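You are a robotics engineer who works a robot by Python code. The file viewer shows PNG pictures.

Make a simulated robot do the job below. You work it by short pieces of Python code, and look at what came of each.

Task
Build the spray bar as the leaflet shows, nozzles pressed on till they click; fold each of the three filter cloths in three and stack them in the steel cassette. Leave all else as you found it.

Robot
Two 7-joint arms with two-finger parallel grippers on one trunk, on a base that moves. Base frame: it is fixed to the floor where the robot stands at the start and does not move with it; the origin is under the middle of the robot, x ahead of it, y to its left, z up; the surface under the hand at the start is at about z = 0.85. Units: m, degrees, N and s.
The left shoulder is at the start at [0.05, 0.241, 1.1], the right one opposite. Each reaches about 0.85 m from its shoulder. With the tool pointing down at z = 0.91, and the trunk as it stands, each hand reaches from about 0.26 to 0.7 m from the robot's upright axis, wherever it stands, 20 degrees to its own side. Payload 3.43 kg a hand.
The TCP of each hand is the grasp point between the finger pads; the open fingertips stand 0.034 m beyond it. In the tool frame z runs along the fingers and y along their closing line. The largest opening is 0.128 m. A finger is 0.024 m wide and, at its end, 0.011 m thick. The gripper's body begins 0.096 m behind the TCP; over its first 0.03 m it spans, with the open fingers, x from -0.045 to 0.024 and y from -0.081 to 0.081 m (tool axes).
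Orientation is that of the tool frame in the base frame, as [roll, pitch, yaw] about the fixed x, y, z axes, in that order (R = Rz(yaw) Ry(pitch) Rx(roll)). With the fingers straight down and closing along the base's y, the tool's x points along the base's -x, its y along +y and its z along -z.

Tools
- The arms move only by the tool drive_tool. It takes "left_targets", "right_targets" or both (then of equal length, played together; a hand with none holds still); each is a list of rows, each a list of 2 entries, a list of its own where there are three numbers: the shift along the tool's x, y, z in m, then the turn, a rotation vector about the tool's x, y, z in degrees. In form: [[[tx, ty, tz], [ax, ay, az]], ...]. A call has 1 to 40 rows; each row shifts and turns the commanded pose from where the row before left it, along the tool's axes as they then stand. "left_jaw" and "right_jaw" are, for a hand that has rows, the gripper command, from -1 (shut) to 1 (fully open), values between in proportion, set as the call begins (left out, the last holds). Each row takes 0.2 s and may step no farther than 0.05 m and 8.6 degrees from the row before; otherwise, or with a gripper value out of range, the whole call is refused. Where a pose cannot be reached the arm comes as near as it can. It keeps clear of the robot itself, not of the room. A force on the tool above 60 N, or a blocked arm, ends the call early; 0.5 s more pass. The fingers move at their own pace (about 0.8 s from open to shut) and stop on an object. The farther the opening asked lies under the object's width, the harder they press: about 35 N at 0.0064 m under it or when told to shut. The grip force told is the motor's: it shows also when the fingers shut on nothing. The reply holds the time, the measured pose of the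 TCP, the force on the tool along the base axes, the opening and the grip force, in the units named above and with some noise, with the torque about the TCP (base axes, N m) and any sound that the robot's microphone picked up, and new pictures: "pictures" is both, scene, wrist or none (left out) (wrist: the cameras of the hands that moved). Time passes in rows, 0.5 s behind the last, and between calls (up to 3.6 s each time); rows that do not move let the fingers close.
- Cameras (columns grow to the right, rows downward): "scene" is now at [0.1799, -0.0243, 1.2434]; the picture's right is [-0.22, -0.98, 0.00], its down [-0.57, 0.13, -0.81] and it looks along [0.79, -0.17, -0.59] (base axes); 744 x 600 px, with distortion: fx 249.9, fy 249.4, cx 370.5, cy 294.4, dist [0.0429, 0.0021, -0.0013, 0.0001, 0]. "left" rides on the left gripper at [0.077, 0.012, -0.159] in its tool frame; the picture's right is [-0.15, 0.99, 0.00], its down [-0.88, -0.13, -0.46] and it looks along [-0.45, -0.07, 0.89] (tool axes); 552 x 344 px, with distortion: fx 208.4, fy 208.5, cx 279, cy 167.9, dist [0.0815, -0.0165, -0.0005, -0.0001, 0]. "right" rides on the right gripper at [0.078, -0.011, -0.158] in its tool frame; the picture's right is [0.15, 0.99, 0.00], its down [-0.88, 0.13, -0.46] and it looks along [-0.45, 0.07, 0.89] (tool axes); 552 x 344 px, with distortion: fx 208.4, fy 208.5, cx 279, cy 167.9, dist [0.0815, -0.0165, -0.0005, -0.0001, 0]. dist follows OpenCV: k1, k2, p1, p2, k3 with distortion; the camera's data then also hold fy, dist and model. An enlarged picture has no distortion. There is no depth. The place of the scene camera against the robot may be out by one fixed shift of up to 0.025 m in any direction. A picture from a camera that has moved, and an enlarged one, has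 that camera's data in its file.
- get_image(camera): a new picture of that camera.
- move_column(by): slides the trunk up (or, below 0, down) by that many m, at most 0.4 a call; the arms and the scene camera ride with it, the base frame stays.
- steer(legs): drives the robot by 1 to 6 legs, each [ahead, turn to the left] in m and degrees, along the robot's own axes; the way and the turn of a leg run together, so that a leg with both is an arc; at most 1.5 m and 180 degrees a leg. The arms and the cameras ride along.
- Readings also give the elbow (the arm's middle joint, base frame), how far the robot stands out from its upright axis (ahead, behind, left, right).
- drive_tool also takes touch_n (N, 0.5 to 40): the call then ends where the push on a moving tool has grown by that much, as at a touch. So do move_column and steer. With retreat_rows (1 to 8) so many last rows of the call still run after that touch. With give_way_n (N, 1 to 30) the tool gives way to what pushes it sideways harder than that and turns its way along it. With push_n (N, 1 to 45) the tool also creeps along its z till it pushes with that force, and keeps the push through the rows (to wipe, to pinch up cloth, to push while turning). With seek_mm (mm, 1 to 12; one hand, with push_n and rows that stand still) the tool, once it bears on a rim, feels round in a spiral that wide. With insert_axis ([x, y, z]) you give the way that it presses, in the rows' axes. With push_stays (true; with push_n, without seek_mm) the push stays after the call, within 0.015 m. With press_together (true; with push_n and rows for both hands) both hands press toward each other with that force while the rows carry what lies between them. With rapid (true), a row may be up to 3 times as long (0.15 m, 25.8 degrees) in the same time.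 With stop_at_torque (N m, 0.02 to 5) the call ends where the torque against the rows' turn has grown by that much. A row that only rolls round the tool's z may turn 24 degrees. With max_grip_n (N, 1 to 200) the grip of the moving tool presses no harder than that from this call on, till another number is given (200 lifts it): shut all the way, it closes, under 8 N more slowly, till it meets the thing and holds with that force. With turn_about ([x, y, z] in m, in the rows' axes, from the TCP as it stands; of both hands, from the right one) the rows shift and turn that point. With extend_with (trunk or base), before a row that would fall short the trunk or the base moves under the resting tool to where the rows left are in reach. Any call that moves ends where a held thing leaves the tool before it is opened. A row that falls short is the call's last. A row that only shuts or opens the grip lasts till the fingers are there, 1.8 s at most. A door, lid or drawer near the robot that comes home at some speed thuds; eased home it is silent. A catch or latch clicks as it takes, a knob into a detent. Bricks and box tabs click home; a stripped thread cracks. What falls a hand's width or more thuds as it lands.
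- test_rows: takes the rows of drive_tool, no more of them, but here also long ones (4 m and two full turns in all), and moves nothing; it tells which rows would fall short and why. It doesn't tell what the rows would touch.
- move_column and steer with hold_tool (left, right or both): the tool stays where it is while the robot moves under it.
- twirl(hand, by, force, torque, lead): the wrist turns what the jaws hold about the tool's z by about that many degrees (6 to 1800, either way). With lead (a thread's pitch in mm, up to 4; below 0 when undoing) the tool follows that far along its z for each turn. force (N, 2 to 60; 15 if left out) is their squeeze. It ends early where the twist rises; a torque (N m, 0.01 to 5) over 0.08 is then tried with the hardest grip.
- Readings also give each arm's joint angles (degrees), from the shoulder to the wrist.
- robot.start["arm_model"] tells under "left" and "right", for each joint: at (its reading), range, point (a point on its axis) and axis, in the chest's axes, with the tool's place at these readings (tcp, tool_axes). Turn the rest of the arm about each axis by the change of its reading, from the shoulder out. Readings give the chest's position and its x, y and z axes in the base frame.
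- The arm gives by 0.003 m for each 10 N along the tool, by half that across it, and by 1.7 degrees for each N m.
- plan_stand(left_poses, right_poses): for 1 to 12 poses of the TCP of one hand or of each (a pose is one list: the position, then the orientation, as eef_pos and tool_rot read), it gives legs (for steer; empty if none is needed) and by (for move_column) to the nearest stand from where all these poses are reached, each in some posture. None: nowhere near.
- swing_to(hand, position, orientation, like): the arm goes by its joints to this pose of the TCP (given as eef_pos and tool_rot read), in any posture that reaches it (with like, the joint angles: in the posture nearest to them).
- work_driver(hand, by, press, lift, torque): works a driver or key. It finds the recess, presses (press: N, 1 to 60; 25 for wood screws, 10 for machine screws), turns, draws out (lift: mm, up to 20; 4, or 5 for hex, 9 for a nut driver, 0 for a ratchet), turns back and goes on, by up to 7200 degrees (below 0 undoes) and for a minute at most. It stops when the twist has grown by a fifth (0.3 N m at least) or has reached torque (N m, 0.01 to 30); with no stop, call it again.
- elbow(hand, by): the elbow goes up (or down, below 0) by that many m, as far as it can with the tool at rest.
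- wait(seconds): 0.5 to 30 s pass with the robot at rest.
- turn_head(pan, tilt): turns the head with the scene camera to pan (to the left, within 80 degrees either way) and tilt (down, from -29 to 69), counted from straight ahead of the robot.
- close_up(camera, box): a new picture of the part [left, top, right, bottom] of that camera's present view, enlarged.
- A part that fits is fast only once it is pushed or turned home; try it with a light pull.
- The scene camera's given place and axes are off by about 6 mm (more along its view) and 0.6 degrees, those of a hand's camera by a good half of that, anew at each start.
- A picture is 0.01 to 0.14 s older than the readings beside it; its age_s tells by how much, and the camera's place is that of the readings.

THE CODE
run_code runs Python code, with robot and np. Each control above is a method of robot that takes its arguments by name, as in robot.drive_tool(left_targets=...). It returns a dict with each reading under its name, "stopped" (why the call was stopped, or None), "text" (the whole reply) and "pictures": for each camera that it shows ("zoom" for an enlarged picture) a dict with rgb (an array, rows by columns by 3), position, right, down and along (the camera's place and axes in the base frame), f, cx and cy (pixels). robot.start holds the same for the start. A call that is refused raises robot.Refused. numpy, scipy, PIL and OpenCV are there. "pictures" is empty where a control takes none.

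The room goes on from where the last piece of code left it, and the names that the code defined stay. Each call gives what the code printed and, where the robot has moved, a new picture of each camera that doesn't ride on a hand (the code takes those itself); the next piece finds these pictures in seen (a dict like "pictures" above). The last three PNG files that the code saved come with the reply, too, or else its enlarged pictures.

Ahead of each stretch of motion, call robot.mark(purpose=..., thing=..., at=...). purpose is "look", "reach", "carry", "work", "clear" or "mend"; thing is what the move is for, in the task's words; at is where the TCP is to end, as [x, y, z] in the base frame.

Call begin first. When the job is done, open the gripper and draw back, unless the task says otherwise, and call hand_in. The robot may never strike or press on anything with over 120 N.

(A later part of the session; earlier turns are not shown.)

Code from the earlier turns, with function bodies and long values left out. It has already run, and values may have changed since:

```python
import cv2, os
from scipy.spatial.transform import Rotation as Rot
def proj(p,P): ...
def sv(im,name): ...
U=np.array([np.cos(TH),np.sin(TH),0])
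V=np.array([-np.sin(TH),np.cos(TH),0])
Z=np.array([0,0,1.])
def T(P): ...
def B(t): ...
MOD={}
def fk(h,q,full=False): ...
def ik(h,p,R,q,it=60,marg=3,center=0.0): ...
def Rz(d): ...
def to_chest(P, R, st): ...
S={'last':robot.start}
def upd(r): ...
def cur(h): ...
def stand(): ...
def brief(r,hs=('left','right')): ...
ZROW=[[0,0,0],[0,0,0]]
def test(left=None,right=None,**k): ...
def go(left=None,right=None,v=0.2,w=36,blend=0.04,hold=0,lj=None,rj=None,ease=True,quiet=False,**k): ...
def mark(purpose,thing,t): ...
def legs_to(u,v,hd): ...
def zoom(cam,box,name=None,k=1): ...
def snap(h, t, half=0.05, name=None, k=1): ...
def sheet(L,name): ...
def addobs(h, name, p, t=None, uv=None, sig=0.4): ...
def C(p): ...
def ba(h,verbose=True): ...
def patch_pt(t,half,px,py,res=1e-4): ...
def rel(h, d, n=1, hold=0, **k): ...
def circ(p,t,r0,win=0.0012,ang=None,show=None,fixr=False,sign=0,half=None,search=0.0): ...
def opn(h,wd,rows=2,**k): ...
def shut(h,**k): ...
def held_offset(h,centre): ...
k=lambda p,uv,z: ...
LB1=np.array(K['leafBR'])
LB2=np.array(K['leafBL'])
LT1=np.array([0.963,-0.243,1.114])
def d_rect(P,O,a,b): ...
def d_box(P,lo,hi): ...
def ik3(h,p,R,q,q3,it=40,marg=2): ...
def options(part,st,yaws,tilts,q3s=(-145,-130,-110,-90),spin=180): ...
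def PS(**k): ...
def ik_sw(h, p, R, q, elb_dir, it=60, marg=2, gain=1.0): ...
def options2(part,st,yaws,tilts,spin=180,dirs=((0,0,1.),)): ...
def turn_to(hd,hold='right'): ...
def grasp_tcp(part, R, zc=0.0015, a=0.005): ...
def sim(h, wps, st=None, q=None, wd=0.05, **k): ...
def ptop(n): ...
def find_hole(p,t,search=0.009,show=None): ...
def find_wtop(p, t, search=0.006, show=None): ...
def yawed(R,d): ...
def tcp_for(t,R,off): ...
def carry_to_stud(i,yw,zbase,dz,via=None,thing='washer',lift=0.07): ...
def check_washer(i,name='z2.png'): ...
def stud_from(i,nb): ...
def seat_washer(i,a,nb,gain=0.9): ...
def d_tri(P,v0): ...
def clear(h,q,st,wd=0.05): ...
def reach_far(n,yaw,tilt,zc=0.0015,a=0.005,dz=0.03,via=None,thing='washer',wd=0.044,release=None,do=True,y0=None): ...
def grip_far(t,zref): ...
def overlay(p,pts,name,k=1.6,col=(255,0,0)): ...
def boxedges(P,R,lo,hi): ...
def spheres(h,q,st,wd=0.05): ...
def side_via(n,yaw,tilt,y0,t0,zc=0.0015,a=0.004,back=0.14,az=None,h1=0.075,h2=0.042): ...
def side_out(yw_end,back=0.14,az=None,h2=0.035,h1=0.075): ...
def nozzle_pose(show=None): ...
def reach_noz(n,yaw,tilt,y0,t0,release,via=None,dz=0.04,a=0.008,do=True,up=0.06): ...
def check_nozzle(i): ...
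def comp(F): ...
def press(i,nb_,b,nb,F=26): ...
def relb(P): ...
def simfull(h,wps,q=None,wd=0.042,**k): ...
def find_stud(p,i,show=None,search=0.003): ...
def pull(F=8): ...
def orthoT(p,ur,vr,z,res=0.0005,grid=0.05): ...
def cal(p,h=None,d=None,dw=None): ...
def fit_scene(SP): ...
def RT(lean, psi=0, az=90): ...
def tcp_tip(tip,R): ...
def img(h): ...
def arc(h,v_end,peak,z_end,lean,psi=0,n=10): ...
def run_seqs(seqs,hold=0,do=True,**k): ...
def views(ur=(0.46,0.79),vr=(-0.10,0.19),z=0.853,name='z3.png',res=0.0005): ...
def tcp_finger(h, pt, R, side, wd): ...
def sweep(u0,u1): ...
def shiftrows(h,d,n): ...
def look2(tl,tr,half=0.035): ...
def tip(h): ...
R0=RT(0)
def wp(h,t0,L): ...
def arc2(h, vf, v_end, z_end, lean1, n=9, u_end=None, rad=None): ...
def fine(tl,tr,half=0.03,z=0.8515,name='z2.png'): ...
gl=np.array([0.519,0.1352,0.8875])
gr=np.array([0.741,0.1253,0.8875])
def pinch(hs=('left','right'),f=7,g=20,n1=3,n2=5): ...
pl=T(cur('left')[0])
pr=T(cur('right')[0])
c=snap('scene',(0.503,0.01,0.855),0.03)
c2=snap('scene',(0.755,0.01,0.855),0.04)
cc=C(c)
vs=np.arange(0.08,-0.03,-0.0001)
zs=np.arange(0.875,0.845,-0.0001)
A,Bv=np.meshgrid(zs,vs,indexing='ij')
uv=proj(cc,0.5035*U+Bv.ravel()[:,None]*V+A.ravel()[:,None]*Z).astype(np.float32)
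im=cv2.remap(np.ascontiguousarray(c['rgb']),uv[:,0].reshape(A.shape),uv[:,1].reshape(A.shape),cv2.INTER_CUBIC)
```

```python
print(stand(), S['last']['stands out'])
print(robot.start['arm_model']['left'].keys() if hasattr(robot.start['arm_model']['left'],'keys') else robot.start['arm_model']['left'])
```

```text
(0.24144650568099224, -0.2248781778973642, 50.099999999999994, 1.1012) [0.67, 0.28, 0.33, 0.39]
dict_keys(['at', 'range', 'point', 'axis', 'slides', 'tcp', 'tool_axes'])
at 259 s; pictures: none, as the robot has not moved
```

```python
def reach(h,t,R,st,q0=None,wd=0.01):
    p,Rr=to_chest(B(t),R,st); best=None
    for qq in ([q0] if q0 is not None else [])+[S['last'][h+'_joint angles']]:
        q,e=ik(h,p,Rr,np.array(qq,float),it=120,marg=2)
        if best is None or e<best[1]-1e-4: best=(q,e)
    q,e=best; pc,Rc,P,A=fk(h,q,True)
    return q,e,np.linalg.norm(P[5]-P[1]),clear(h,q,st,wd)
print(MOD['left']['rng'].tolist(),MOD['right']['rng'].tolist())
for st in [(0.2415,-0.225,hd,1.10) for hd in (0,10,20,30)]:
    print('stand',st)
    for h,u in (('left',0.705),('right',0.915)):
        for v,z,le in ((-0.40,1.17,0),(-0.34,0.97,0),(-0.40,0.895,12),(-0.36,0.895,-10)):
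            q,e,d,c=reach(h,(u,v,z),RT(le),st); print('  ',h,(u,v,z,le),'err %.4f'%e,'sh-wrist %.3f'%d,c,q.round().astype(int).tolist())
```

```text
[[-66.0, 170.0], [-23.0, 147.0], [-147.0, 147.0], [2.0, 144.0], [-164.0, 164.0], [-115.0, 115.0], [-172.0, 172.0]] [[-66.0, 170.0], [-23.0, 147.0], [-147.0, 147.0], [2.0, 144.0], [-164.0, 164.0], [-115.0, 115.0], [-172.0, 172.0]]
stand (0.2415, -0.225, 0, 1.1)
   left (0.705, -0.4, 1.17, 0) err 0.0508 sh-wrist 0.596 (0.222, 'cass', 'finger') [128, -21, -90, 33, -59, 103, 60]
   left (0.705, -0.34, 0.97, 0) err 0.0001 sh-wrist 0.556 (0.038, 'cass', 'finger') [123, -17, -122, 57, -39, 78, 59]
   left (0.705, -0.4, 0.895, 12) err 0.0494 sh-wrist 0.570 (-0.013, 'cass', 'finger') [99, -21, -100, 50, -78, 91, 73]
   left (0.705, -0.36, 0.895, -10) err 0.0000 sh-wrist 0.533 (-0.013, 'cass', 'finger') [116, -13, -124, 66, -42, 60, 61]
   right (0.915, -0.4, 1.17, 0) err 0.0681 sh-wrist 0.611 (0.152, 'leaflet', 'finger') [118, -4, -108, 4, -66, 109, 9]
   right (0.915, -0.34, 0.97, 0) err 0.0642 sh-wrist 0.611 (0.008, 'leaflet', 'cam') [99, -13, -110, 4, -67, 98, 9]
   right (0.915, -0.4, 0.895, 12) err 0.0094 sh-wrist 0.611 (-0.013, 'cass', 'finger') [93, 2, -104, 7, -64, 89, 5]
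   right (0.915, -0.36, 0.895, -10) err 0.0742 sh-wrist 0.611 (-0.013, 'cass', 'finger') [91, -16, -116, 4, -73, 93, 10]
stand (0.2415, -0.225, 10, 1.1)
   left (0.705, -0.4, 1.17, 0) err 0.0908 sh-wrist 0.587 (0.232, 'cass', 'finger') [133, -21, -95, 40, -48, 91, 58]
   left (0.705, -0.34, 0.97, 0) err 0.0195 sh-wrist 0.567 (0.036, 'cass', 'finger') [105, -21, -90, 52, -75, 92, 63]
   left (0.705, -0.4, 0.895, 12) err 0.1040 sh-wrist 0.555 (-0.013, 'cass', 'finger') [101, -21, -101, 57, -77, 84, 75]
   left (0.705, -0.36, 0.895, -10) err 0.0029 sh-wrist 0.566 (-0.013, 'cass', 'finger') [94, -21, -90, 52, -82, 82, 63]
   right (0.915, -0.4, 1.17, 0) err 0.0383 sh-wrist 0.611 (0.144, 'leaflet', 'finger') [119, 6, -110, 4, -70, 113, 8]
   right (0.915, -0.34, 0.97, 0) err 0.0001 sh-wrist 0.603 (0.018, 'leaflet', 'body') [105, 11, -110, 27, -68, 95, 24]
   right (0.915, -0.4, 0.895, 12) err 0.0000 sh-wrist 0.583 (-0.013, 'cass', 'finger') [99, 30, -107, 43, -65, 83, 20]
   right (0.915, -0.36, 0.895, -10) err 0.0001 sh-wrist 0.598 (-0.013, 'cass', 'finger') [99, 11, -116, 31, -74, 90, 28]
stand (0.2415, -0.225, 20, 1.1)
   left (0.705, -0.4, 1.17, 0) err 0.1318 sh-wrist 0.577 (0.244, 'cass', 'finger') [138, -21, -96, 46, -43, 80, 57]
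   left (0.705, -0.34, 0.97, 0) err 0.0765 sh-wrist 0.556 (0.038, 'cass', 'finger') [102, -21, -84, 57, -82, 88, 66]
   left (0.705, -0.4, 0.895, 12) err 0.1599 sh-wrist 0.539 (-0.013, 'cass', 'finger') [103, -21, -101, 64, -77, 77, 77]
   left (0.705, -0.36, 0.895, -10) err 0.0624 sh-wrist 0.553 (-0.013, 'cass', 'finger') [88, -21, -83, 58, -92, 80, 65]
   right (0.915, -0.4, 1.17, 0) err 0.0112 sh-wrist 0.611 (0.141, 'leaflet', 'finger') [126, 18, -145, 13, -43, 113, 9]
   right (0.915, -0.34, 0.97, 0) err 0.0002 sh-wrist 0.562 (0.018, 'leaflet', 'body') [111, 35, -113, 54, -70, 92, 36]
   right (0.915, -0.4, 0.895, 12) err 0.0000 sh-wrist 0.545 (-0.013, 'cass', 'finger') [104, 50, -111, 61, -66, 80, 28]
   right (0.915, -0.36, 0.895, -10) err 0.0000 sh-wrist 0.557 (-0.013, 'cass', 'finger') [106, 33, -119, 56, -76, 88, 39]
stand (0.2415, -0.225, 30, 1.1)
   left (0.705, -0.4, 1.17, 0) err 0.1731 sh-wrist 0.565 (0.261, 'cass', 'finger') [144, -21, -96, 52, -37, 70, 54]
   left (0.705, -0.34, 0.97, 0) err 0.1339 sh-wrist 0.543 (0.057, 'cass', 'finger') [103, -21, -84, 62, -83, 81, 67]
   left (0.705, -0.4, 0.895, 12) err 0.2262 sh-wrist 0.532 (0.035, 'cass', 'finger') [90, -21, -85, 66, -99, 87, 81]
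   left (0.705, -0.36, 0.895, -10) err 0.1196 sh-wrist 0.539 (-0.013, 'cass', 'finger') [88, -21, -86, 64, -91, 74, 66]
   right (0.915, -0.4, 1.17, 0) err 0.0001 sh-wrist 0.594 (0.14, 'leaflet', 'finger') [138, 37, -135, 35, -59, 113, 19]
   right (0.915, -0.34, 0.97, 0) err 0.0002 sh-wrist 0.525 (0.018, 'leaflet', 'body') [118, 54, -117, 69, -73, 93, 42]
   right (0.915, -0.4, 0.895, 12) err 0.0000 sh-wrist 0.512 (-0.013, 'cass', 'finger') [112, 69, -117, 74, -71, 80, 31]
   right (0.915, -0.36, 0.895, -10) err 0.0001 sh-wrist 0.518 (-0.013, 'cass', 'finger') [113, 52, -123, 72, -79, 88, 45]
at 259 s; pictures: none, as the robot has not moved
```

```python
def RL(lean,pitch,psi=0):
    # fingers leaned toward +v by lean and toward +u by pitch
    ax=Rz(7.7)@np.array([0,-1.,0]); return Rot.from_rotvec(ax*np.radians(pitch)).as_matrix()@RT(lean,psi)
print(T(RL(10,15)[:,2]))
def reach_tip(h,tp,R,st,q0=None):
    return reach(h,tcp_tip(tp,R),R,st,q0)
qL0=[116,-13,-124,66,-42,60,61]; qR0=[105,30,-113,54,-70,92,36]
for st in [(0.2415,-0.225,3,1.10),(0.2415,-0.225,8,1.10),(0.245,-0.27,5,1.10),(0.245,-0.27,10,1.10)]:
    print('stand',st)
    for h,u,q0,opts in (('left',0.70,qL0,((0,0),(-10,0),(-10,10),(-15,15))),('right',0.905,qR0,((0,0),(0,10),(8,10),(8,18)))):
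        for le,pi in opts:
            o=[]
            for v,z in ((-0.42,1.09),(-0.42,1.02),(-0.335,0.94),(-0.42,0.862)):
                q,e,d,c=reach_tip(h,(u,v,z),RL(le,pi),st,q0); o.append('%.3f/%.3f/q2=%d/q6=%d'%(e,d,q[1],q[5]))
            print('  ',h,(le,pi),o)
```

```text
[ 0.2549  0.1736 -0.9513]
stand (0.2415, -0.225, 3, 1.1)
   left (0, 0) ['0.063/0.586/q2=-21/q6=92', '0.052/0.577/q2=-21/q6=87', '0.000/0.561/q2=-19/q6=79', '0.044/0.568/q2=-21/q6=90']
   left (-10, 0) ['0.031/0.589/q2=-21/q6=92', '0.018/0.581/q2=-21/q6=88', '0.000/0.532/q2=-10/q6=68', '0.005/0.570/q2=-21/q6=81']
   left (-10, 10) ['0.014/0.580/q2=-21/q6=88', '0.002/0.569/q2=-21/q6=85', '0.000/0.495/q2=-9/q6=56', '0.000/0.543/q2=-21/q6=63']
   left (-15, 15) ['0.000/0.565/q2=-19/q6=73', '0.000/0.539/q2=-18/q6=62', '0.000/0.463/q2=-5/q6=44', '0.000/0.511/q2=-21/q6=44']
   right (0, 0) ['0.036/0.611/q2=0/q6=109', '0.016/0.611/q2=4/q6=103', '0.009/0.611/q2=-5/q6=97', '0.000/0.603/q2=11/q6=88']
   right (0, 10) ['0.000/0.611/q2=2/q6=103', '0.000/0.586/q2=17/q6=92', '0.000/0.578/q2=11/q6=83', '0.000/0.556/q2=24/q6=74']
   right (8, 10) ['0.000/0.609/q2=10/q6=101', '0.000/0.584/q2=22/q6=90', '0.000/0.571/q2=17/q6=79', '0.000/0.555/q2=29/q6=72']
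   right (8, 18) ['0.000/0.573/q2=25/q6=88', '0.000/0.547/q2=31/q6=80', '0.000/0.534/q2=24/q6=70', '0.000/0.519/q2=35/q6=62']
stand (0.2415, -0.225, 8, 1.1)
   left (0, 0) ['0.082/0.577/q2=-21/q6=85', '0.075/0.569/q2=-21/q6=92', '0.006/0.571/q2=-21/q6=94', '0.065/0.554/q2=-21/q6=89']
   left (-10, 0) ['0.052/0.583/q2=-21/q6=83', '0.043/0.575/q2=-21/q6=80', '0.000/0.550/q2=-16/q6=71', '0.029/0.560/q2=-21/q6=74']
   left (-10, 10) ['0.033/0.572/q2=-21/q6=81', '0.022/0.559/q2=-21/q6=80', '0.000/0.513/q2=-14/q6=58', '0.015/0.542/q2=-21/q6=75']
   left (-15, 15) ['0.009/0.569/q2=-21/q6=79', '0.000/0.555/q2=-21/q6=75', '0.000/0.480/q2=-10/q6=46', '0.000/0.528/q2=-21/q6=58']
   right (0, 0) ['0.020/0.611/q2=10/q6=110', '0.000/0.611/q2=7/q6=106', '0.000/0.603/q2=8/q6=95', '0.000/0.582/q2=24/q6=86']
   right (0, 10) ['0.000/0.593/q2=20/q6=100', '0.000/0.566/q2=28/q6=91', '0.000/0.557/q2=21/q6=82', '0.000/0.536/q2=33/q6=74']
   right (8, 10) ['0.000/0.591/q2=25/q6=98', '0.000/0.565/q2=32/q6=89', '0.000/0.550/q2=27/q6=79', '0.000/0.535/q2=38/q6=71']
   right (8, 18) ['0.000/0.555/q2=34/q6=88', '0.000/0.527/q2=40/q6=80', '0.000/0.514/q2=32/q6=70', '0.000/0.498/q2=44/q6=62']
stand (0.245, -0.27, 5, 1.1)
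   left (0, 0) ['0.039/0.586/q2=-21/q6=99', '0.026/0.577/q2=-21/q6=95', '0.000/0.538/q2=-13/q6=76', '0.014/0.564/q2=-21/q6=89']
   left (-10, 0) ['0.011/0.592/q2=-21/q6=97', '0.000/0.580/q2=-21/q6=85', '0.000/0.512/q2=-4/q6=66', '0.000/0.551/q2=-20/q6=63']
   left (-10, 10) ['0.000/0.573/q2=-19/q6=82', '0.000/0.546/q2=-17/q6=70', '0.000/0.473/q2=-3/q6=54', '0.000/0.516/q2=-20/q6=50']
   left (-15, 15) ['0.000/0.541/q2=-12/q6=70', '0.000/0.513/q2=-11/q6=59', '0.000/0.441/q2=0/q6=43', '0.000/0.484/q2=-18/q6=37']
   right (0, 0) ['0.032/0.608/q2=6/q6=106', '0.010/0.611/q2=0/q6=105', '0.009/0.611/q2=-7/q6=97', '0.000/0.596/q2=12/q6=87']
   right (0, 10) ['0.000/0.606/q2=7/q6=101', '0.000/0.580/q2=17/q6=91', '0.000/0.578/q2=8/q6=83', '0.000/0.550/q2=23/q6=74']
   right (8, 10) ['0.000/0.601/q2=13/q6=98', '0.000/0.575/q2=22/q6=89', '0.000/0.568/q2=15/q6=79', '0.000/0.545/q2=28/q6=71']
   right (8, 18) ['0.000/0.564/q2=24/q6=87', '0.000/0.538/q2=30/q6=79', '0.000/0.532/q2=21/q6=70', '0.000/0.509/q2=34/q6=62']
stand (0.245, -0.27, 10, 1.1)
   left (0, 0) ['0.061/0.580/q2=-21/q6=90', '0.052/0.572/q2=-21/q6=95', '0.000/0.556/q2=-20/q6=79', '0.045/0.559/q2=-21/q6=91']
   left (-10, 0) ['0.029/0.585/q2=-21/q6=91', '0.017/0.575/q2=-21/q6=88', '0.000/0.531/q2=-10/q6=69', '0.006/0.561/q2=-21/q6=81']
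   left (-10, 10) ['0.011/0.575/q2=-21/q6=87', '0.000/0.562/q2=-21/q6=81', '0.000/0.491/q2=-9/q6=56', '0.000/0.533/q2=-21/q6=62']
   left (-15, 15) ['0.000/0.556/q2=-17/q6=71', '0.000/0.529/q2=-16/q6=60', '0.000/0.460/q2=-4/q6=45', '0.000/0.501/q2=-21/q6=42']
   right (0, 0) ['0.015/0.611/q2=7/q6=110', '0.000/0.605/q2=13/q6=104', '0.000/0.602/q2=6/q6=95', '0.000/0.575/q2=23/q6=85']
   right (0, 10) ['0.000/0.587/q2=20/q6=100', '0.000/0.560/q2=27/q6=91', '0.000/0.557/q2=18/q6=82', '0.000/0.529/q2=32/q6=74']
   right (8, 10) ['0.000/0.582/q2=25/q6=97', '0.000/0.555/q2=32/q6=88', '0.000/0.547/q2=25/q6=78', '0.000/0.525/q2=37/q6=70']
   right (8, 18) ['0.000/0.546/q2=33/q6=88', '0.000/0.518/q2=38/q6=80', '0.000/0.511/q2=30/q6=70', '0.000/0.488/q2=42/q6=61']
at 259 s; pictures: none, as the robot has not moved
```

```python
gl=np.array([0.528,0.000,0.889]); gr=np.array([0.733,-0.003,0.889])
mark('reach','white filter cloth',gl)
L_=[(gl+[0,0.07,0.03],R0,0.03),(gl+[0,0,0.032],R0,0.012),(gl,R0)]
R_=[(gr+[0,0.07,0.03],R0,0.03),(gr+[0,0,0.032],R0,0.012),(gr,R0)]
test(L_,R_,v=0.14)
r=go(left=L_,right=R_,v=0.14,lj=0.042,rj=0.042)
_=look2((0.52,0.0,0.858),(0.745,-0.003,0.858))
```

```text
every row is in reach
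t=261.0
  L T=[0.5285 0.0004 0.8881] zT=[-0.003  0.    -1.   ] F=[ 0.7 -1.   1.2] w=0.0420 g=0.1 q=[124, -7, -118, 95, -54, 60, 33]
  R T=[ 0.7326 -0.0029  0.8889] zT=[ 0.002  0.    -1.   ] F=[0.8 0.4 0.6] w=0.0420 g=0.0 q=[114, 43, -118, 96, -74, 77, 98]
  left joints allow a turn about the tool's z of: [210.0, -60.0]
  right joints allow a turn about the tool's z of: [80.0, -270.0]
at 261 s; pictures: scene, z1.png, z2.png
```

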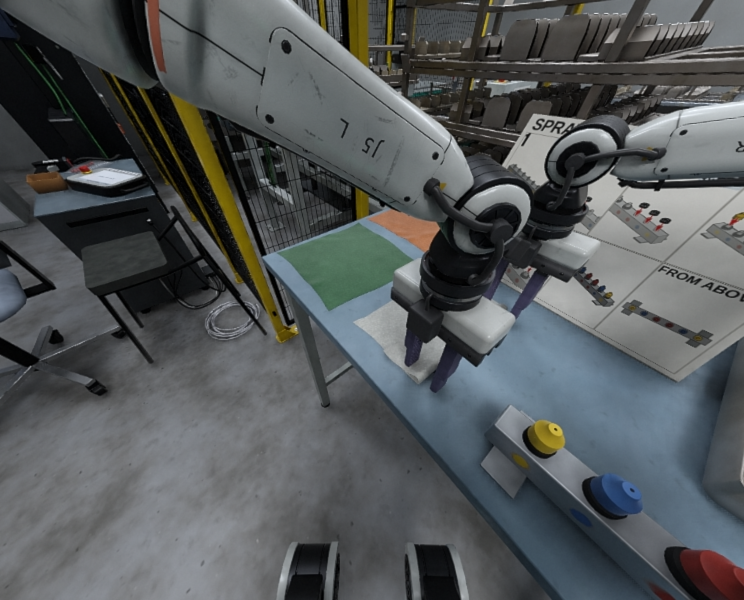

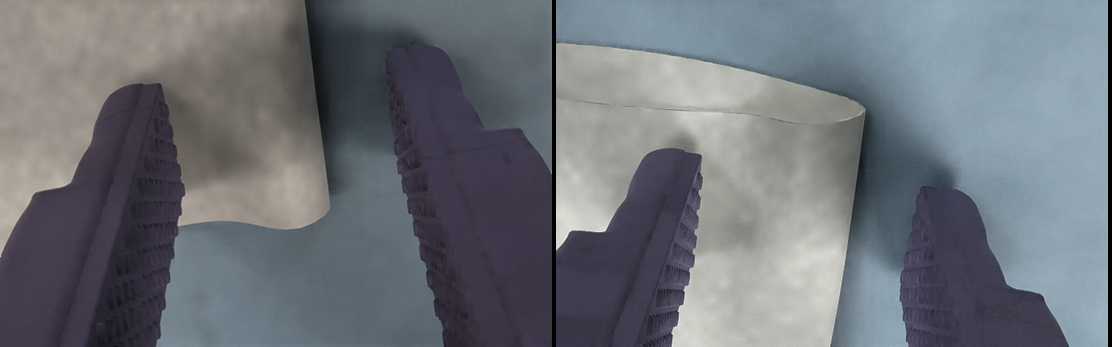

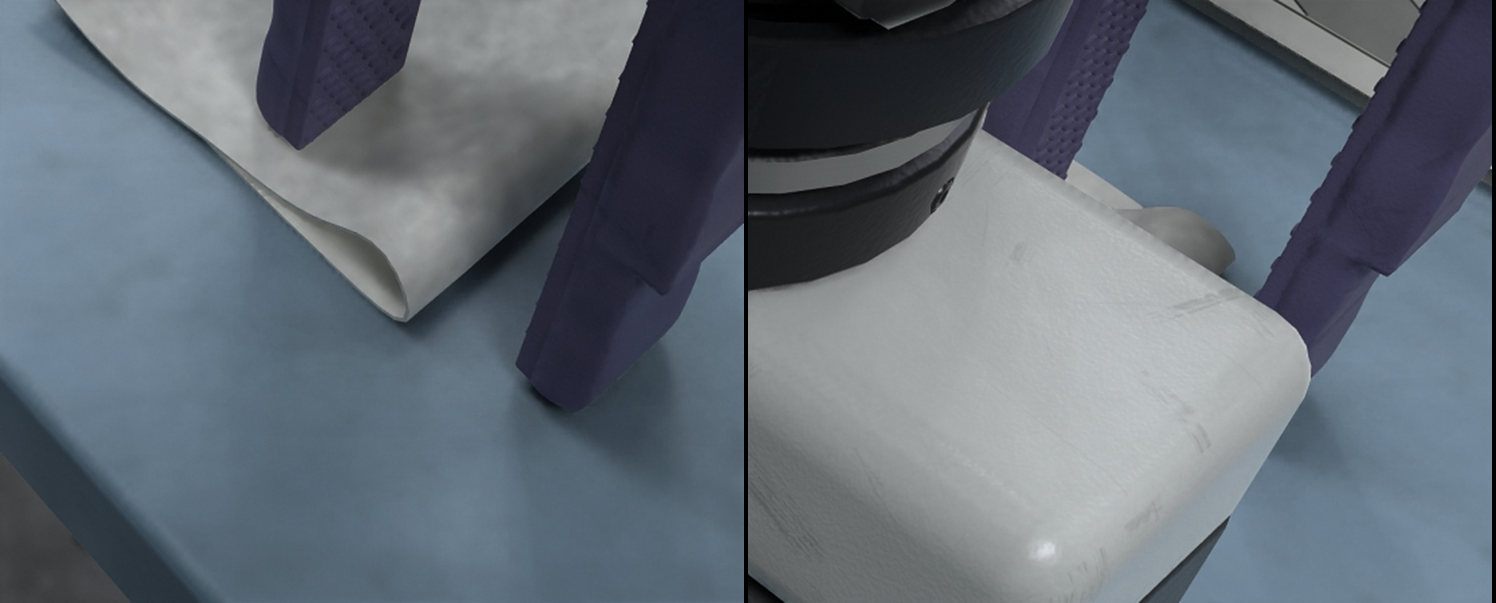

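```python
r=upd(robot.drive_tool(left_targets=[ZROW]*4,right_targets=[ZROW]*4,left_jaw=-1,right_jaw=-1,max_grip_n=15)); brief(r)
_=look2((0.52,0.0,0.858),(0.745,-0.003,0.858))
ps=views((0.46,0.79),(-0.08,0.24),0.852,'z3.png')
```

```text
t=263.9
  L T=[ 0.5291 -0.0004  0.8883] zT=[ 0.     0.002 -1.   ] F=[ 1.7 -0.3  0.7] w=0.0021 g=14.5 q=[124, -7, -118, 95, -54, 60, 33]
  R T=[ 0.732  -0.0026  0.89  ] zT=[ 0.     0.005 -1.   ] F=[-0.7  0.9  3. ] w=0.0021 g=14.6 q=[114, 43, -118, 97, -74, 77, 98]
  left joints allow a turn about the tool's z of: [210.0, -60.0]
  right joints allow a turn about the tool's z of: [80.0, -270.0]
at 264 s; pictures: scene, z1.png, z2.png, z3.png
```

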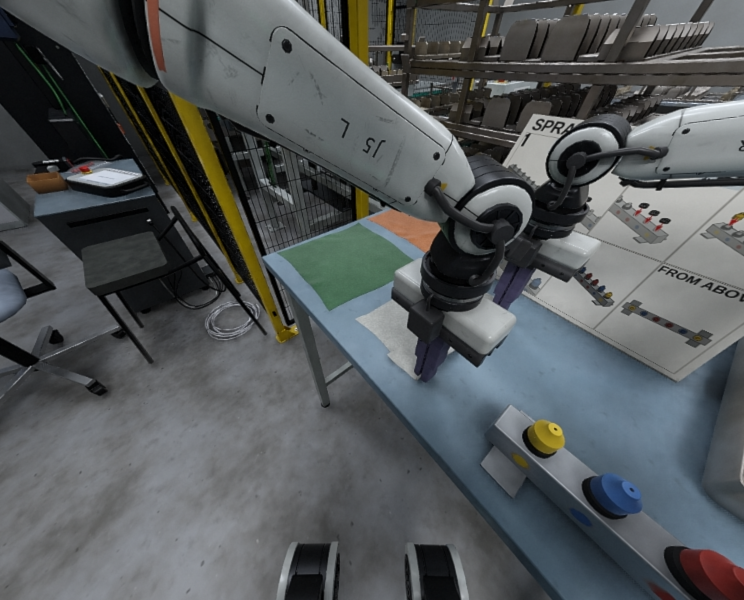

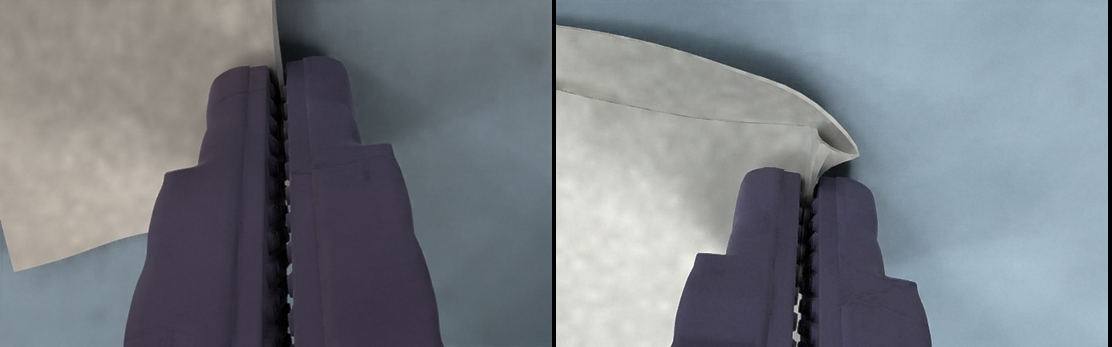

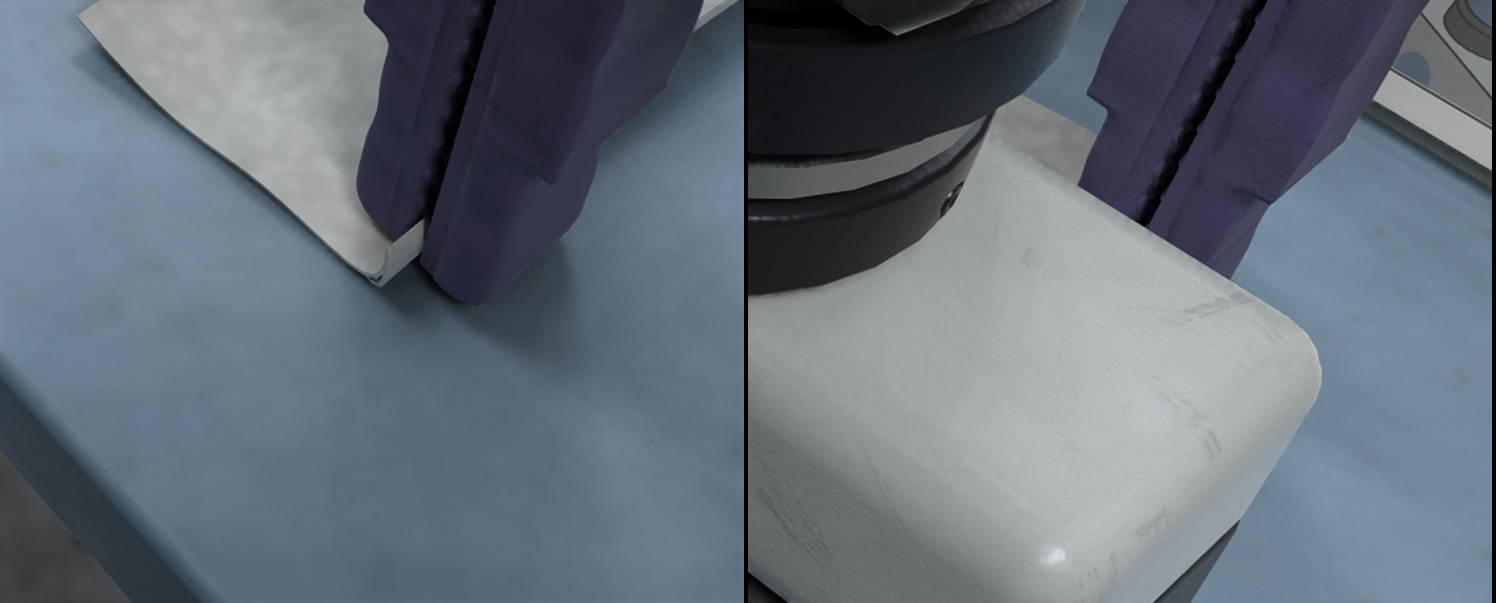

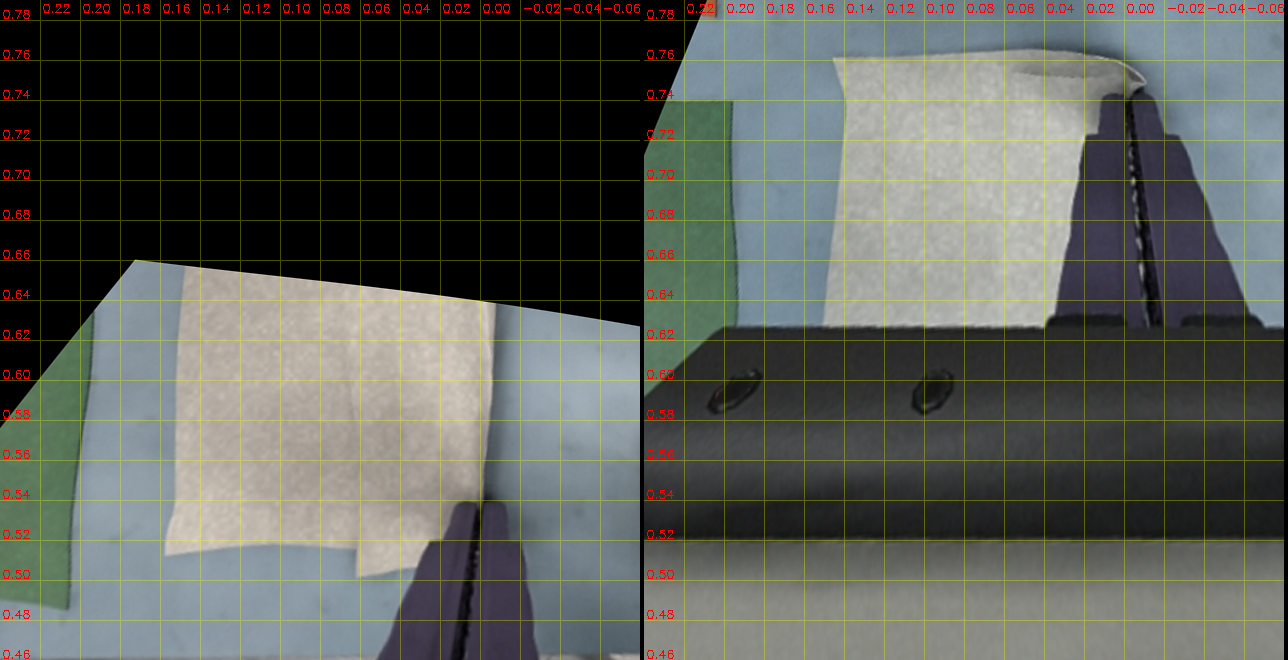

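```python
pl=T(cur('left')[0]); pr=T(cur('right')[0])
gl=np.array([0.526,0.0,1.15]); gr=np.array([0.735,-0.002,1.15])
L_=[(pl+[-0.002,0.02,0.09],R0,0.05),(gl,R0)]; R_=[(pr+[0.002,0.02,0.09],R0,0.05),(gr,R0)]
rr=test(L_,R_,v=0.16)
sim('left',L_,wd=0.01); sim('right',R_,wd=0.01)
if 'every row' in rr['text']:
    mark('carry','white filter cloth',gl)
    r=go(left=L_,right=R_,v=0.16)
    sheet([img('left')['rgb'],img('right')['rgb']],'z2.png')
```

```text
every row is in reach
rows 9 least room (0.256, 'leaflet', 'cam', [0.529, 0.003, 0.905], 0.0) end q [141, -4, -102, 70, -37, 96, 21] err 0.0
rows 8 least room (0.078, 'leaflet', 'finger', [0.732, 0.002, 0.909], 0.0) end q [133, 32, -108, 70, -58, 108, 87] err 0.0
t=266.4
  L T=[ 0.5256 -0.0004  1.1512] zT=[ 0.003  0.    -1.   ] F=[ 2.2 -0.3 -0.7] w=0.0021 g=14.8 q=[141, -3, -101, 70, -38, 96, 21]
  R T=[ 0.7345 -0.0011  1.1493] zT=[-0.003 -0.007 -1.   ] F=[-1.3  0.3 -0.4] w=0.0021 g=14.5 q=[133, 32, -108, 70, -58, 108, 87]
  left joints allow a turn about the tool's z of: [200.0, -140.0]
  right joints allow a turn about the tool's z of: [90.0, -260.0]
at 267 s; pictures: scene, z2.png
```

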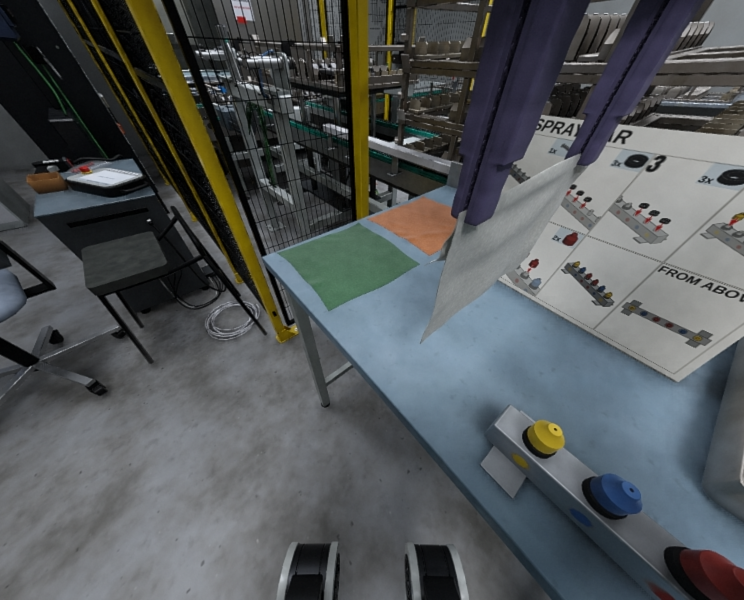

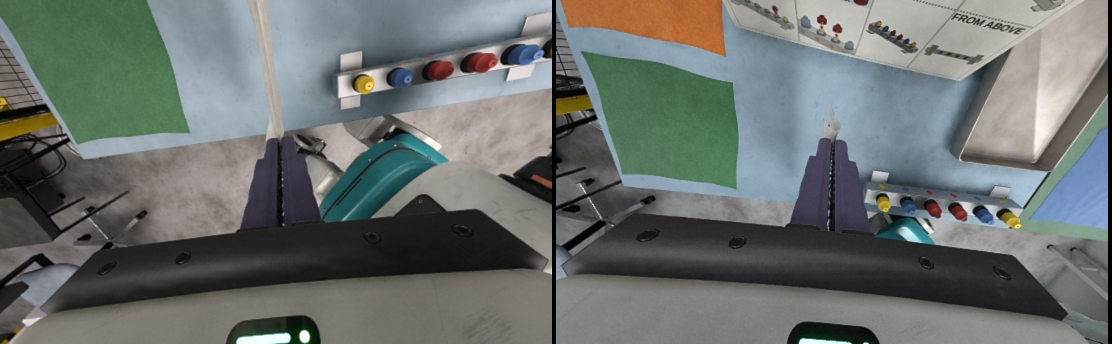

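```python
p=zoom('scene',[380,130,620,370],'z1.png')
pc=C(p)
def rectV(pc,v0,ur,zr,res=0.0005,grid=0.02):
    us=np.arange(ur[0],ur[1],res); zs=np.arange(zr[1],zr[0],-res); A,Bv=np.meshgrid(zs,us,indexing='ij')
    uv=proj(pc,Bv.ravel()[:,None]*U+v0*V+A.ravel()[:,None]*Z).astype(np.float32)
    im=cv2.remap(np.ascontiguousarray(pc['rgb']).astype(np.uint8),uv[:,0].reshape(A.shape),uv[:,1].reshape(A.shape),cv2.INTER_CUBIC)
    ov=im.copy()
    for x in np.arange(np.ceil(ur[0]/grid)*grid,ur[1],grid): j=int((x-ur[0])/res); cv2.line(ov,(j,0),(j,im.shape[0]),(255,255,0),1); cv2.putText(im,'%.2f'%x,(j+2,12),0,0.4,(255,0,0),1)
    for z in np.arange(np.ceil(zr[0]/grid)*grid,zr[1],grid): i=int((zr[1]-z)/res); cv2.line(ov,(0,i),(im.shape[1],i),(255,255,0),1); cv2.putText(im,'%.2f'%z,(2,i-2),0,0.4,(255,0,0),1)
    return cv2.addWeighted(ov,0.3,im,0.7,0)
sv(rectV(pc,0.0,(0.46,0.80),(0.9,1.16)),'z2.png')
pr_=C(zoom('right',[370,0,552,200]))
sheet([orthoT(pr_,(0.62,1.02),(-0.52,-0.22),0.852,0.0006,0.02)[0],orthoT(pr_,(0.62,1.02),(-0.52,-0.22),0.897,0.0006,0.02)[0]],'z3.png')
```

```text
at 267 s; pictures: z1.png, z2.png, z3.png
```

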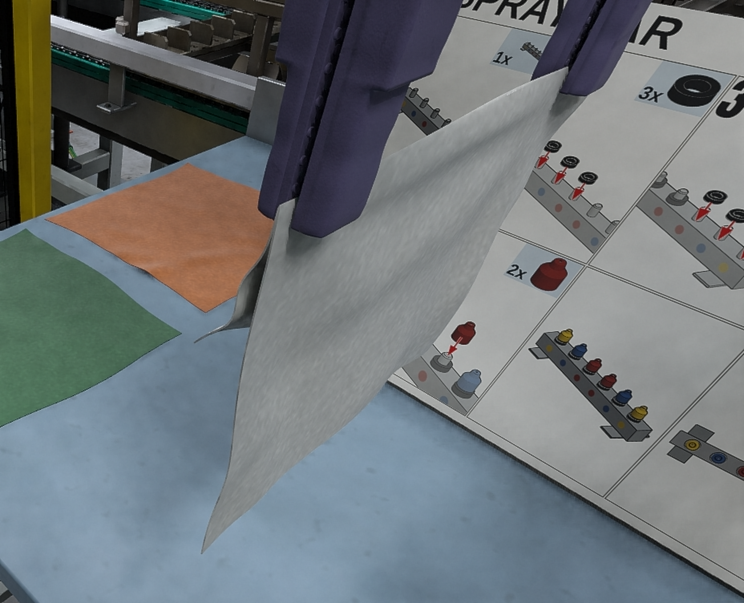

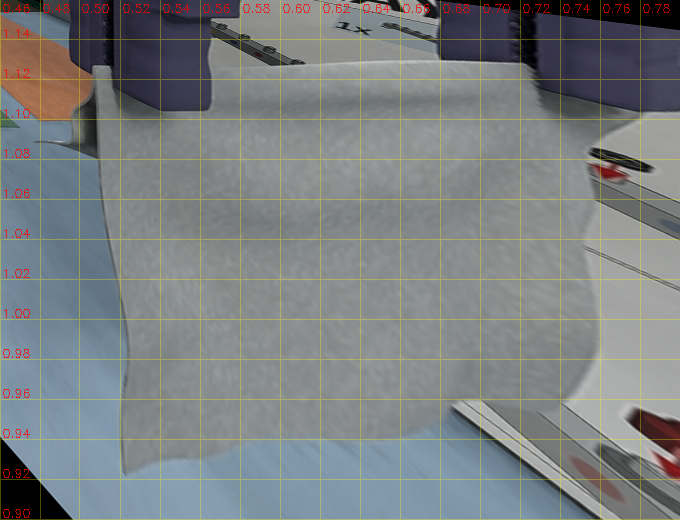

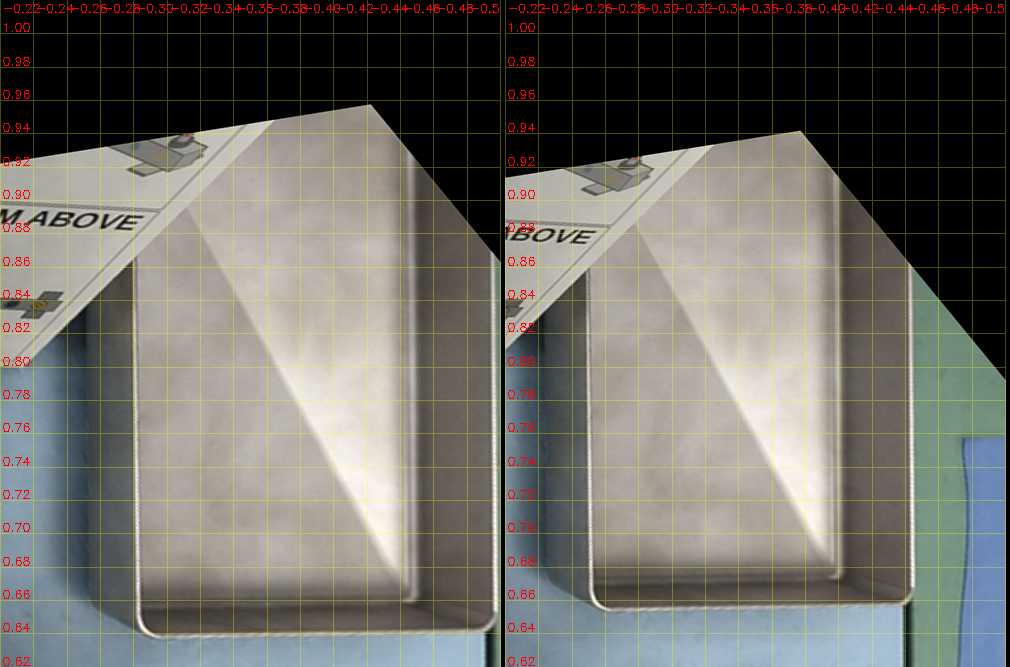

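```python
def trace(h,L,st,q,wd=0.004,show=False):
    # L: list of (tip,R); follow with the model, tell the worst error, room to the leaflet and joint margins
    worst=0; room=9; mg=99; out=[]
    for tp,R in L:
        p,Rr=to_chest(B(tcp_tip(tp,R)),R,st); q,e=ik(h,p,Rr,np.array(q,float),it=100,marg=1.5)
        P,rad,nm=spheres(h,q,st,wd); d=d_rect(P,LB1,LB2-LB1,LT1-LB1)-0.003-rad
        pc,Rc,PP,A=fk(h,q,True)
        out.append('%s e=%.4f room=%.3f(%s) d=%.3f q=%s'%(np.round(tp,3),e,d.min(),nm[int(d.argmin())],np.linalg.norm(PP[5]-PP[1]),q.round().astype(int).tolist()))
    print('\n'.join(out)); return q
for hd in (-3,1):
    st=(0.2415,-0.225,hd,1.10); print('heading',hd)
    trace('left',[((0.70,v,z),RL(le,12)) for v,z,le in ((-0.335,1.09,-5),(-0.335,1.02,-5),(-0.42,0.935,-10),(-0.38,0.91,-10),(-0.345,0.862,-12))],st,S['last']['left_joint angles'])
    trace('right',[((0.908,v,z),RL(le,16)) for v,z,le in ((-0.335,1.09,5),(-0.335,1.02,5),(-0.42,0.935,3),(-0.38,0.91,3),(-0.345,0.862,3),(-0.33,0.88,3))],st,S['last']['right_joint angles'])
```

```text
heading -3
[ 0.7   -0.335  1.09 ] e=0.0002 room=0.222(finger) d=0.534 q=[142, -7, -116, 66, -39, 80, 63]
[ 0.7   -0.335  1.02 ] e=0.0002 room=0.190(finger) d=0.504 q=[139, -6, -120, 76, -42, 69, 67]
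[ 0.7   -0.42   0.935] e=0.0000 room=0.207(finger) d=0.524 q=[129, -17, -122, 70, -45, 58, 72]
[ 0.7  -0.38  0.91] e=0.0001 room=0.170(finger) d=0.491 q=[130, -12, -125, 81, -47, 51, 73]
[ 0.7   -0.345  0.862] e=0.0002 room=0.134(finger) d=0.456 q=[129, -8, -131, 91, -52, 40, 76]
[ 0.908 -0.335  1.09 ] e=0.0048 room=0.081(finger) d=0.611 q=[115, -9, -101, 7, -71, 95, 15]
[ 0.908 -0.335  1.02 ] e=0.0001 room=0.070(finger) d=0.593 q=[112, 3, -102, 35, -72, 85, 28]
[ 0.908 -0.42   0.935] e=0.0000 room=0.113(body) d=0.564 q=[107, 19, -106, 53, -76, 76, 29]
[ 0.908 -0.38   0.91 ] e=0.0001 room=0.072(body) d=0.564 q=[105, 14, -107, 53, -77, 73, 34]
[ 0.908 -0.345  0.862] e=0.0002 room=0.032(body) d=0.566 q=[100, 10, -108, 52, -79, 69, 38]
[ 0.908 -0.33   0.88 ] e=0.0001 room=0.020(body) d=0.570 q=[102, 8, -108, 50, -78, 71, 38]
heading 1
[ 0.7   -0.335  1.09 ] e=0.0002 room=0.222(finger) d=0.547 q=[141, -11, -115, 61, -38, 81, 60]
[ 0.7   -0.335  1.02 ] e=0.0002 room=0.190(finger) d=0.518 q=[138, -10, -118, 72, -41, 70, 64]
[ 0.7   -0.42   0.935] e=0.0001 room=0.207(finger) d=0.538 q=[128, -22, -119, 64, -45, 60, 69]
[ 0.7  -0.38  0.91] e=0.0001 room=0.170(finger) d=0.505 q=[128, -15, -122, 76, -48, 53, 71]
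[ 0.7   -0.345  0.862] e=0.0002 room=0.134(finger) d=0.471 q=[127, -11, -128, 87, -52, 42, 74]
[ 0.908 -0.335  1.09 ] e=0.0001 room=0.079(finger) d=0.602 q=[117, 4, -102, 27, -71, 93, 24]
[ 0.908 -0.335  1.02 ] e=0.0000 room=0.070(finger) d=0.577 q=[114, 12, -103, 46, -73, 84, 33]
[ 0.908 -0.42   0.935] e=0.0001 room=0.113(body) d=0.547 q=[109, 26, -108, 61, -77, 75, 33]
[ 0.908 -0.38   0.91 ] e=0.0001 room=0.072(body) d=0.547 q=[106, 22, -108, 61, -78, 73, 38]
[ 0.908 -0.345  0.862] e=0.0001 room=0.032(body) d=0.549 q=[102, 18, -110, 60, -81, 68, 42]
[ 0.908 -0.33   0.88 ] e=0.0000 room=0.020(body) d=0.553 q=[103, 15, -109, 58, -80, 70, 42]
at 267 s; pictures: none, as the robot has not moved
```

```python
mark('carry','white filter cloth',(0.6,-0.3,1.15))
r=turn_to(0.0,hold=None); brief(r)
pr_=C(img('right')); pl_=C(img('left'))
sheet([pl_['rgb'],pr_['rgb']],'z2.png')
sheet([orthoT(pr_,(0.62,1.02),(-0.52,-0.22),0.853,0.0006,0.02)[0],orthoT(C(img('scene')),(0.62,1.02),(-0.52,-0.22),0.853,0.0006,0.02)[0]],'z3.png')
```

```text
t=269.9
  R T=[ 0.7287 -0.4626  1.1487] zT=[-0.009 -0.003 -1.   ] F=[-1.1  1.  -0.8] w=0.0021 g=14.5 q=[133, 32, -108, 69, -58, 108, 87]
  stand [ 0.2414 -0.2251 -0.3     1.1011] took 3.5 [0.57, 0.28, 0.3, 0.46]
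t=269.9
  L T=[ 0.5955 -0.3013  1.1511] zT=[ 0.002 -0.003 -1.   ] F=[ 2.1 -2.4 -0.5] w=0.0021 g=14.5 q=[141, -3, -101, 70, -38, 96, 21]
  R T=[ 0.7287 -0.4626  1.1487] zT=[-0.009 -0.003 -1.   ] F=[-1.1  1.  -0.8] w=0.0021 g=14.5 q=[133, 32, -108, 69, -58, 108, 87]
at 271 s; pictures: scene, z2.png, z3.png
```

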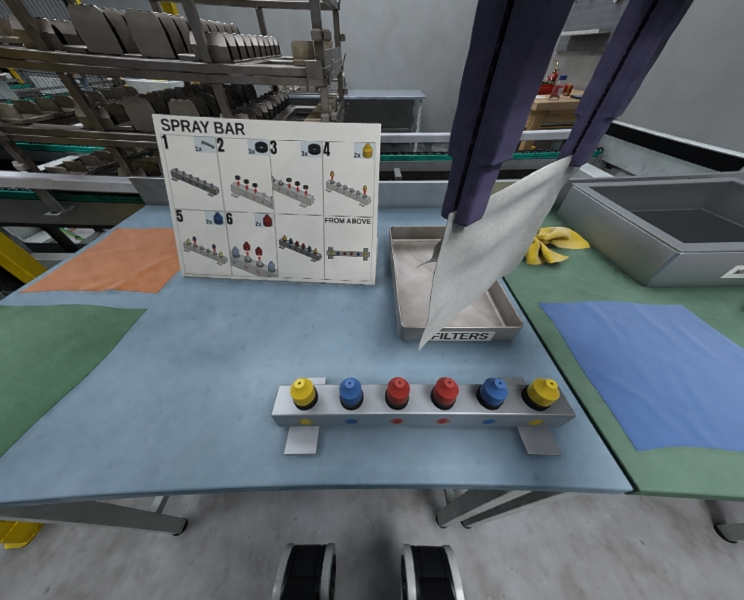

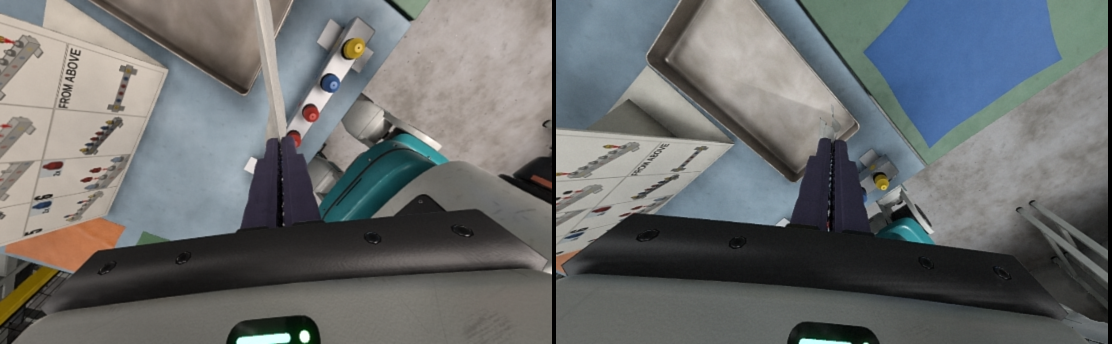

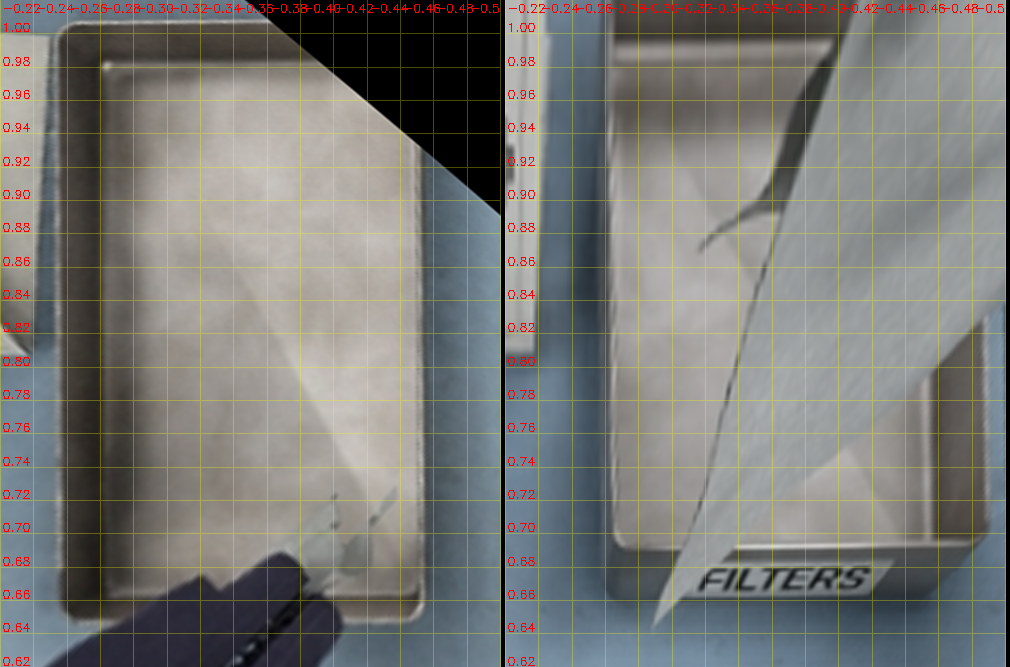

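```python
def pairpose(cu,cv,z,dr,span,leL,leR,piL,piR):
    d=np.array([np.cos(np.radians(dr)),np.sin(np.radians(dr)),0]); c=np.array([cu,cv,z]); o={}
    for h,sg,le,pi in (('left',-1,leL,piL),('right',1,leR,piR)):
        R=Rz(dr)@RL(le,pi); o[h]=(B(tcp_tip(c+sg*d*span/2,R)),R)
    return o
def pairnow():
    tl,tr=tip('left'),tip('right'); c=(tl+tr)/2; d=tr-tl; dr=np.degrees(np.arctan2(d[1],d[0])); o=[]
    for h in ('left','right'):
        zt=T(Rz(-dr)@cur(h)[1][:,2]); o.append((np.degrees(np.arcsin(zt[1])),np.degrees(np.arctan2(zt[0],-zt[2]))))
    return np.array([c[0],c[1],c[2],dr,np.hypot(d[0],d[1]),o[0][0],o[1][0],o[0][1],o[1][1]])
def pairpath(keys,speeds,w=34,smooth=0.012,ease=True):
    # keys: list of parameter vectors; speeds: per leg (m/s); rounded corners; gives the row poses of both hands
    K=[pairnow()]+[np.array(k,float) for k in keys]; ts=[0]
    for a,b,v in zip(K[:-1],K[1:],speeds):
        pa,pb=pairpose(*a),pairpose(*b)
        dist=max(np.linalg.norm(pa[h][0]-pb[h][0]) for h in pa); ang=max(np.degrees(np.linalg.norm(Rot.from_matrix(pa[h][1].T@pb[h][1]).as_rotvec())) for h in pa)
        ts.append(ts[-1]+max(dist/v,ang/w))
    ts=np.array(ts); n=int(np.ceil(ts[-1]/0.2+(1.2 if ease else 0))); wt=np.ones(n)
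    if ease and n>=3: wt[0]=0.5; wt[-1]=0.4
    tt=np.cumsum(wt)/wt.sum()*ts[-1]; K=np.array(K); sq={'left':[],'right':[]}
    for t in tt:
        hw=min(0.15,t,ts[-1]-t); x=np.array([np.mean(np.interp(np.linspace(t-hw,t+hw,9),ts,K[:,j])) for j in range(K.shape[1])])
        pp=pairpose(*x)
        for h in sq: sq[h].append(pp[h])
    return sq
def simseq(sq,wd=0.004):
    st=stand()
    for h in sq:
        q=np.array(S['last'][h+'_joint angles'],float); worst=(9,); emax=0
        for P,R in sq[h]:
            p,Rr=to_chest(P,R,st); q,e=ik(h,p,Rr,q,marg=1); emax=max(emax,e)
            PP,rad,nm=spheres(h,q,st,wd); d=d_rect(PP,LB1,LB2-LB1,LT1-LB1)-0.003-rad
            worst=min(worst,(round(float(d.min()),3),nm[int(d.argmin())],T(P).round(3).tolist()))
        print(h,'rows',len(sq[h]),'room to leaflet',worst,'err %.4f'%emax,q.round().astype(int).tolist())
k0=pairnow(); print(k0.round(4))
sp=k0[4]
keys=[(0.809,-0.330,1.085,0,sp,-6,4,12,16),(0.809,-0.336,1.028,0,sp,-6,4,12,16),(0.809,-0.410,0.953,0,sp,-9,4,12,16)]
sq=pairpath(keys,[0.14,0.08,0.07]); simseq(sq)
for (P,R),(P2,R2) in zip(sq['left'],sq['right']): print(T(P+0.034*R[:,2]).round(3),T(P2+0.034*R2[:,2]).round(3))
run_seqs(sq,do=False)
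```

```text
[  0.662   -0.3821   1.1159 -50.5343   0.2089   0.0008  -0.5008   0.2     -0.198 ]
left rows 21 room to leaflet (0.19, 'finger', [0.697, -0.337, 1.057]) err 0.0002 [130, -19, -120, 65, -43, 62, 68]
right rows 21 room to leaflet (0.069, 'finger', [0.904, -0.336, 1.084]) err 0.0002 [109, 21, -108, 54, -74, 77, 30]
[ 0.6   -0.302  1.114] [ 0.741 -0.456  1.114]
[ 0.61  -0.304  1.11 ] [ 0.767 -0.442  1.11 ]
[ 0.621 -0.306  1.107] [ 0.792 -0.427  1.107]
[ 0.633 -0.309  1.103] [ 0.815 -0.411  1.103]
[ 0.646 -0.313  1.099] [ 0.838 -0.395  1.099]
[ 0.66  -0.317  1.095] [ 0.86  -0.378  1.095]
[ 0.675 -0.322  1.092] [ 0.88  -0.361  1.092]
[ 0.691 -0.326  1.088] [ 0.899 -0.343  1.088]
[ 0.702 -0.33   1.08 ] [ 0.911 -0.333  1.08 ]
[ 0.705 -0.332  1.066] [ 0.913 -0.332  1.066]
[ 0.705 -0.334  1.051] [ 0.913 -0.334  1.051]
[ 0.705 -0.335  1.036] [ 0.913 -0.335  1.036]
[ 0.705 -0.341  1.024] [ 0.913 -0.341  1.024]
[ 0.705 -0.35   1.014] [ 0.913 -0.35   1.014]
[ 0.705 -0.359  1.004] [ 0.913 -0.359  1.004]
[ 0.705 -0.369  0.995] [ 0.913 -0.369  0.995]
[ 0.705 -0.378  0.985] [ 0.913 -0.378  0.985]
[ 0.705 -0.387  0.976] [ 0.913 -0.387  0.976]
[ 0.705 -0.397  0.966] [ 0.913 -0.397  0.966]
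[ 0.705 -0.406  0.957] [ 0.913 -0.406  0.957]
[ 0.705 -0.41   0.953] [ 0.913 -0.41   0.953]
left hand would fall short: row 9 (row 9: the arm would meet the other arm; short by 0.006 m and 2.0 degrees; another posture of the arm reaches the last pose; with extend_with the robot looks for a place from which the rows are in reach)
at 272 s; pictures: scene
```

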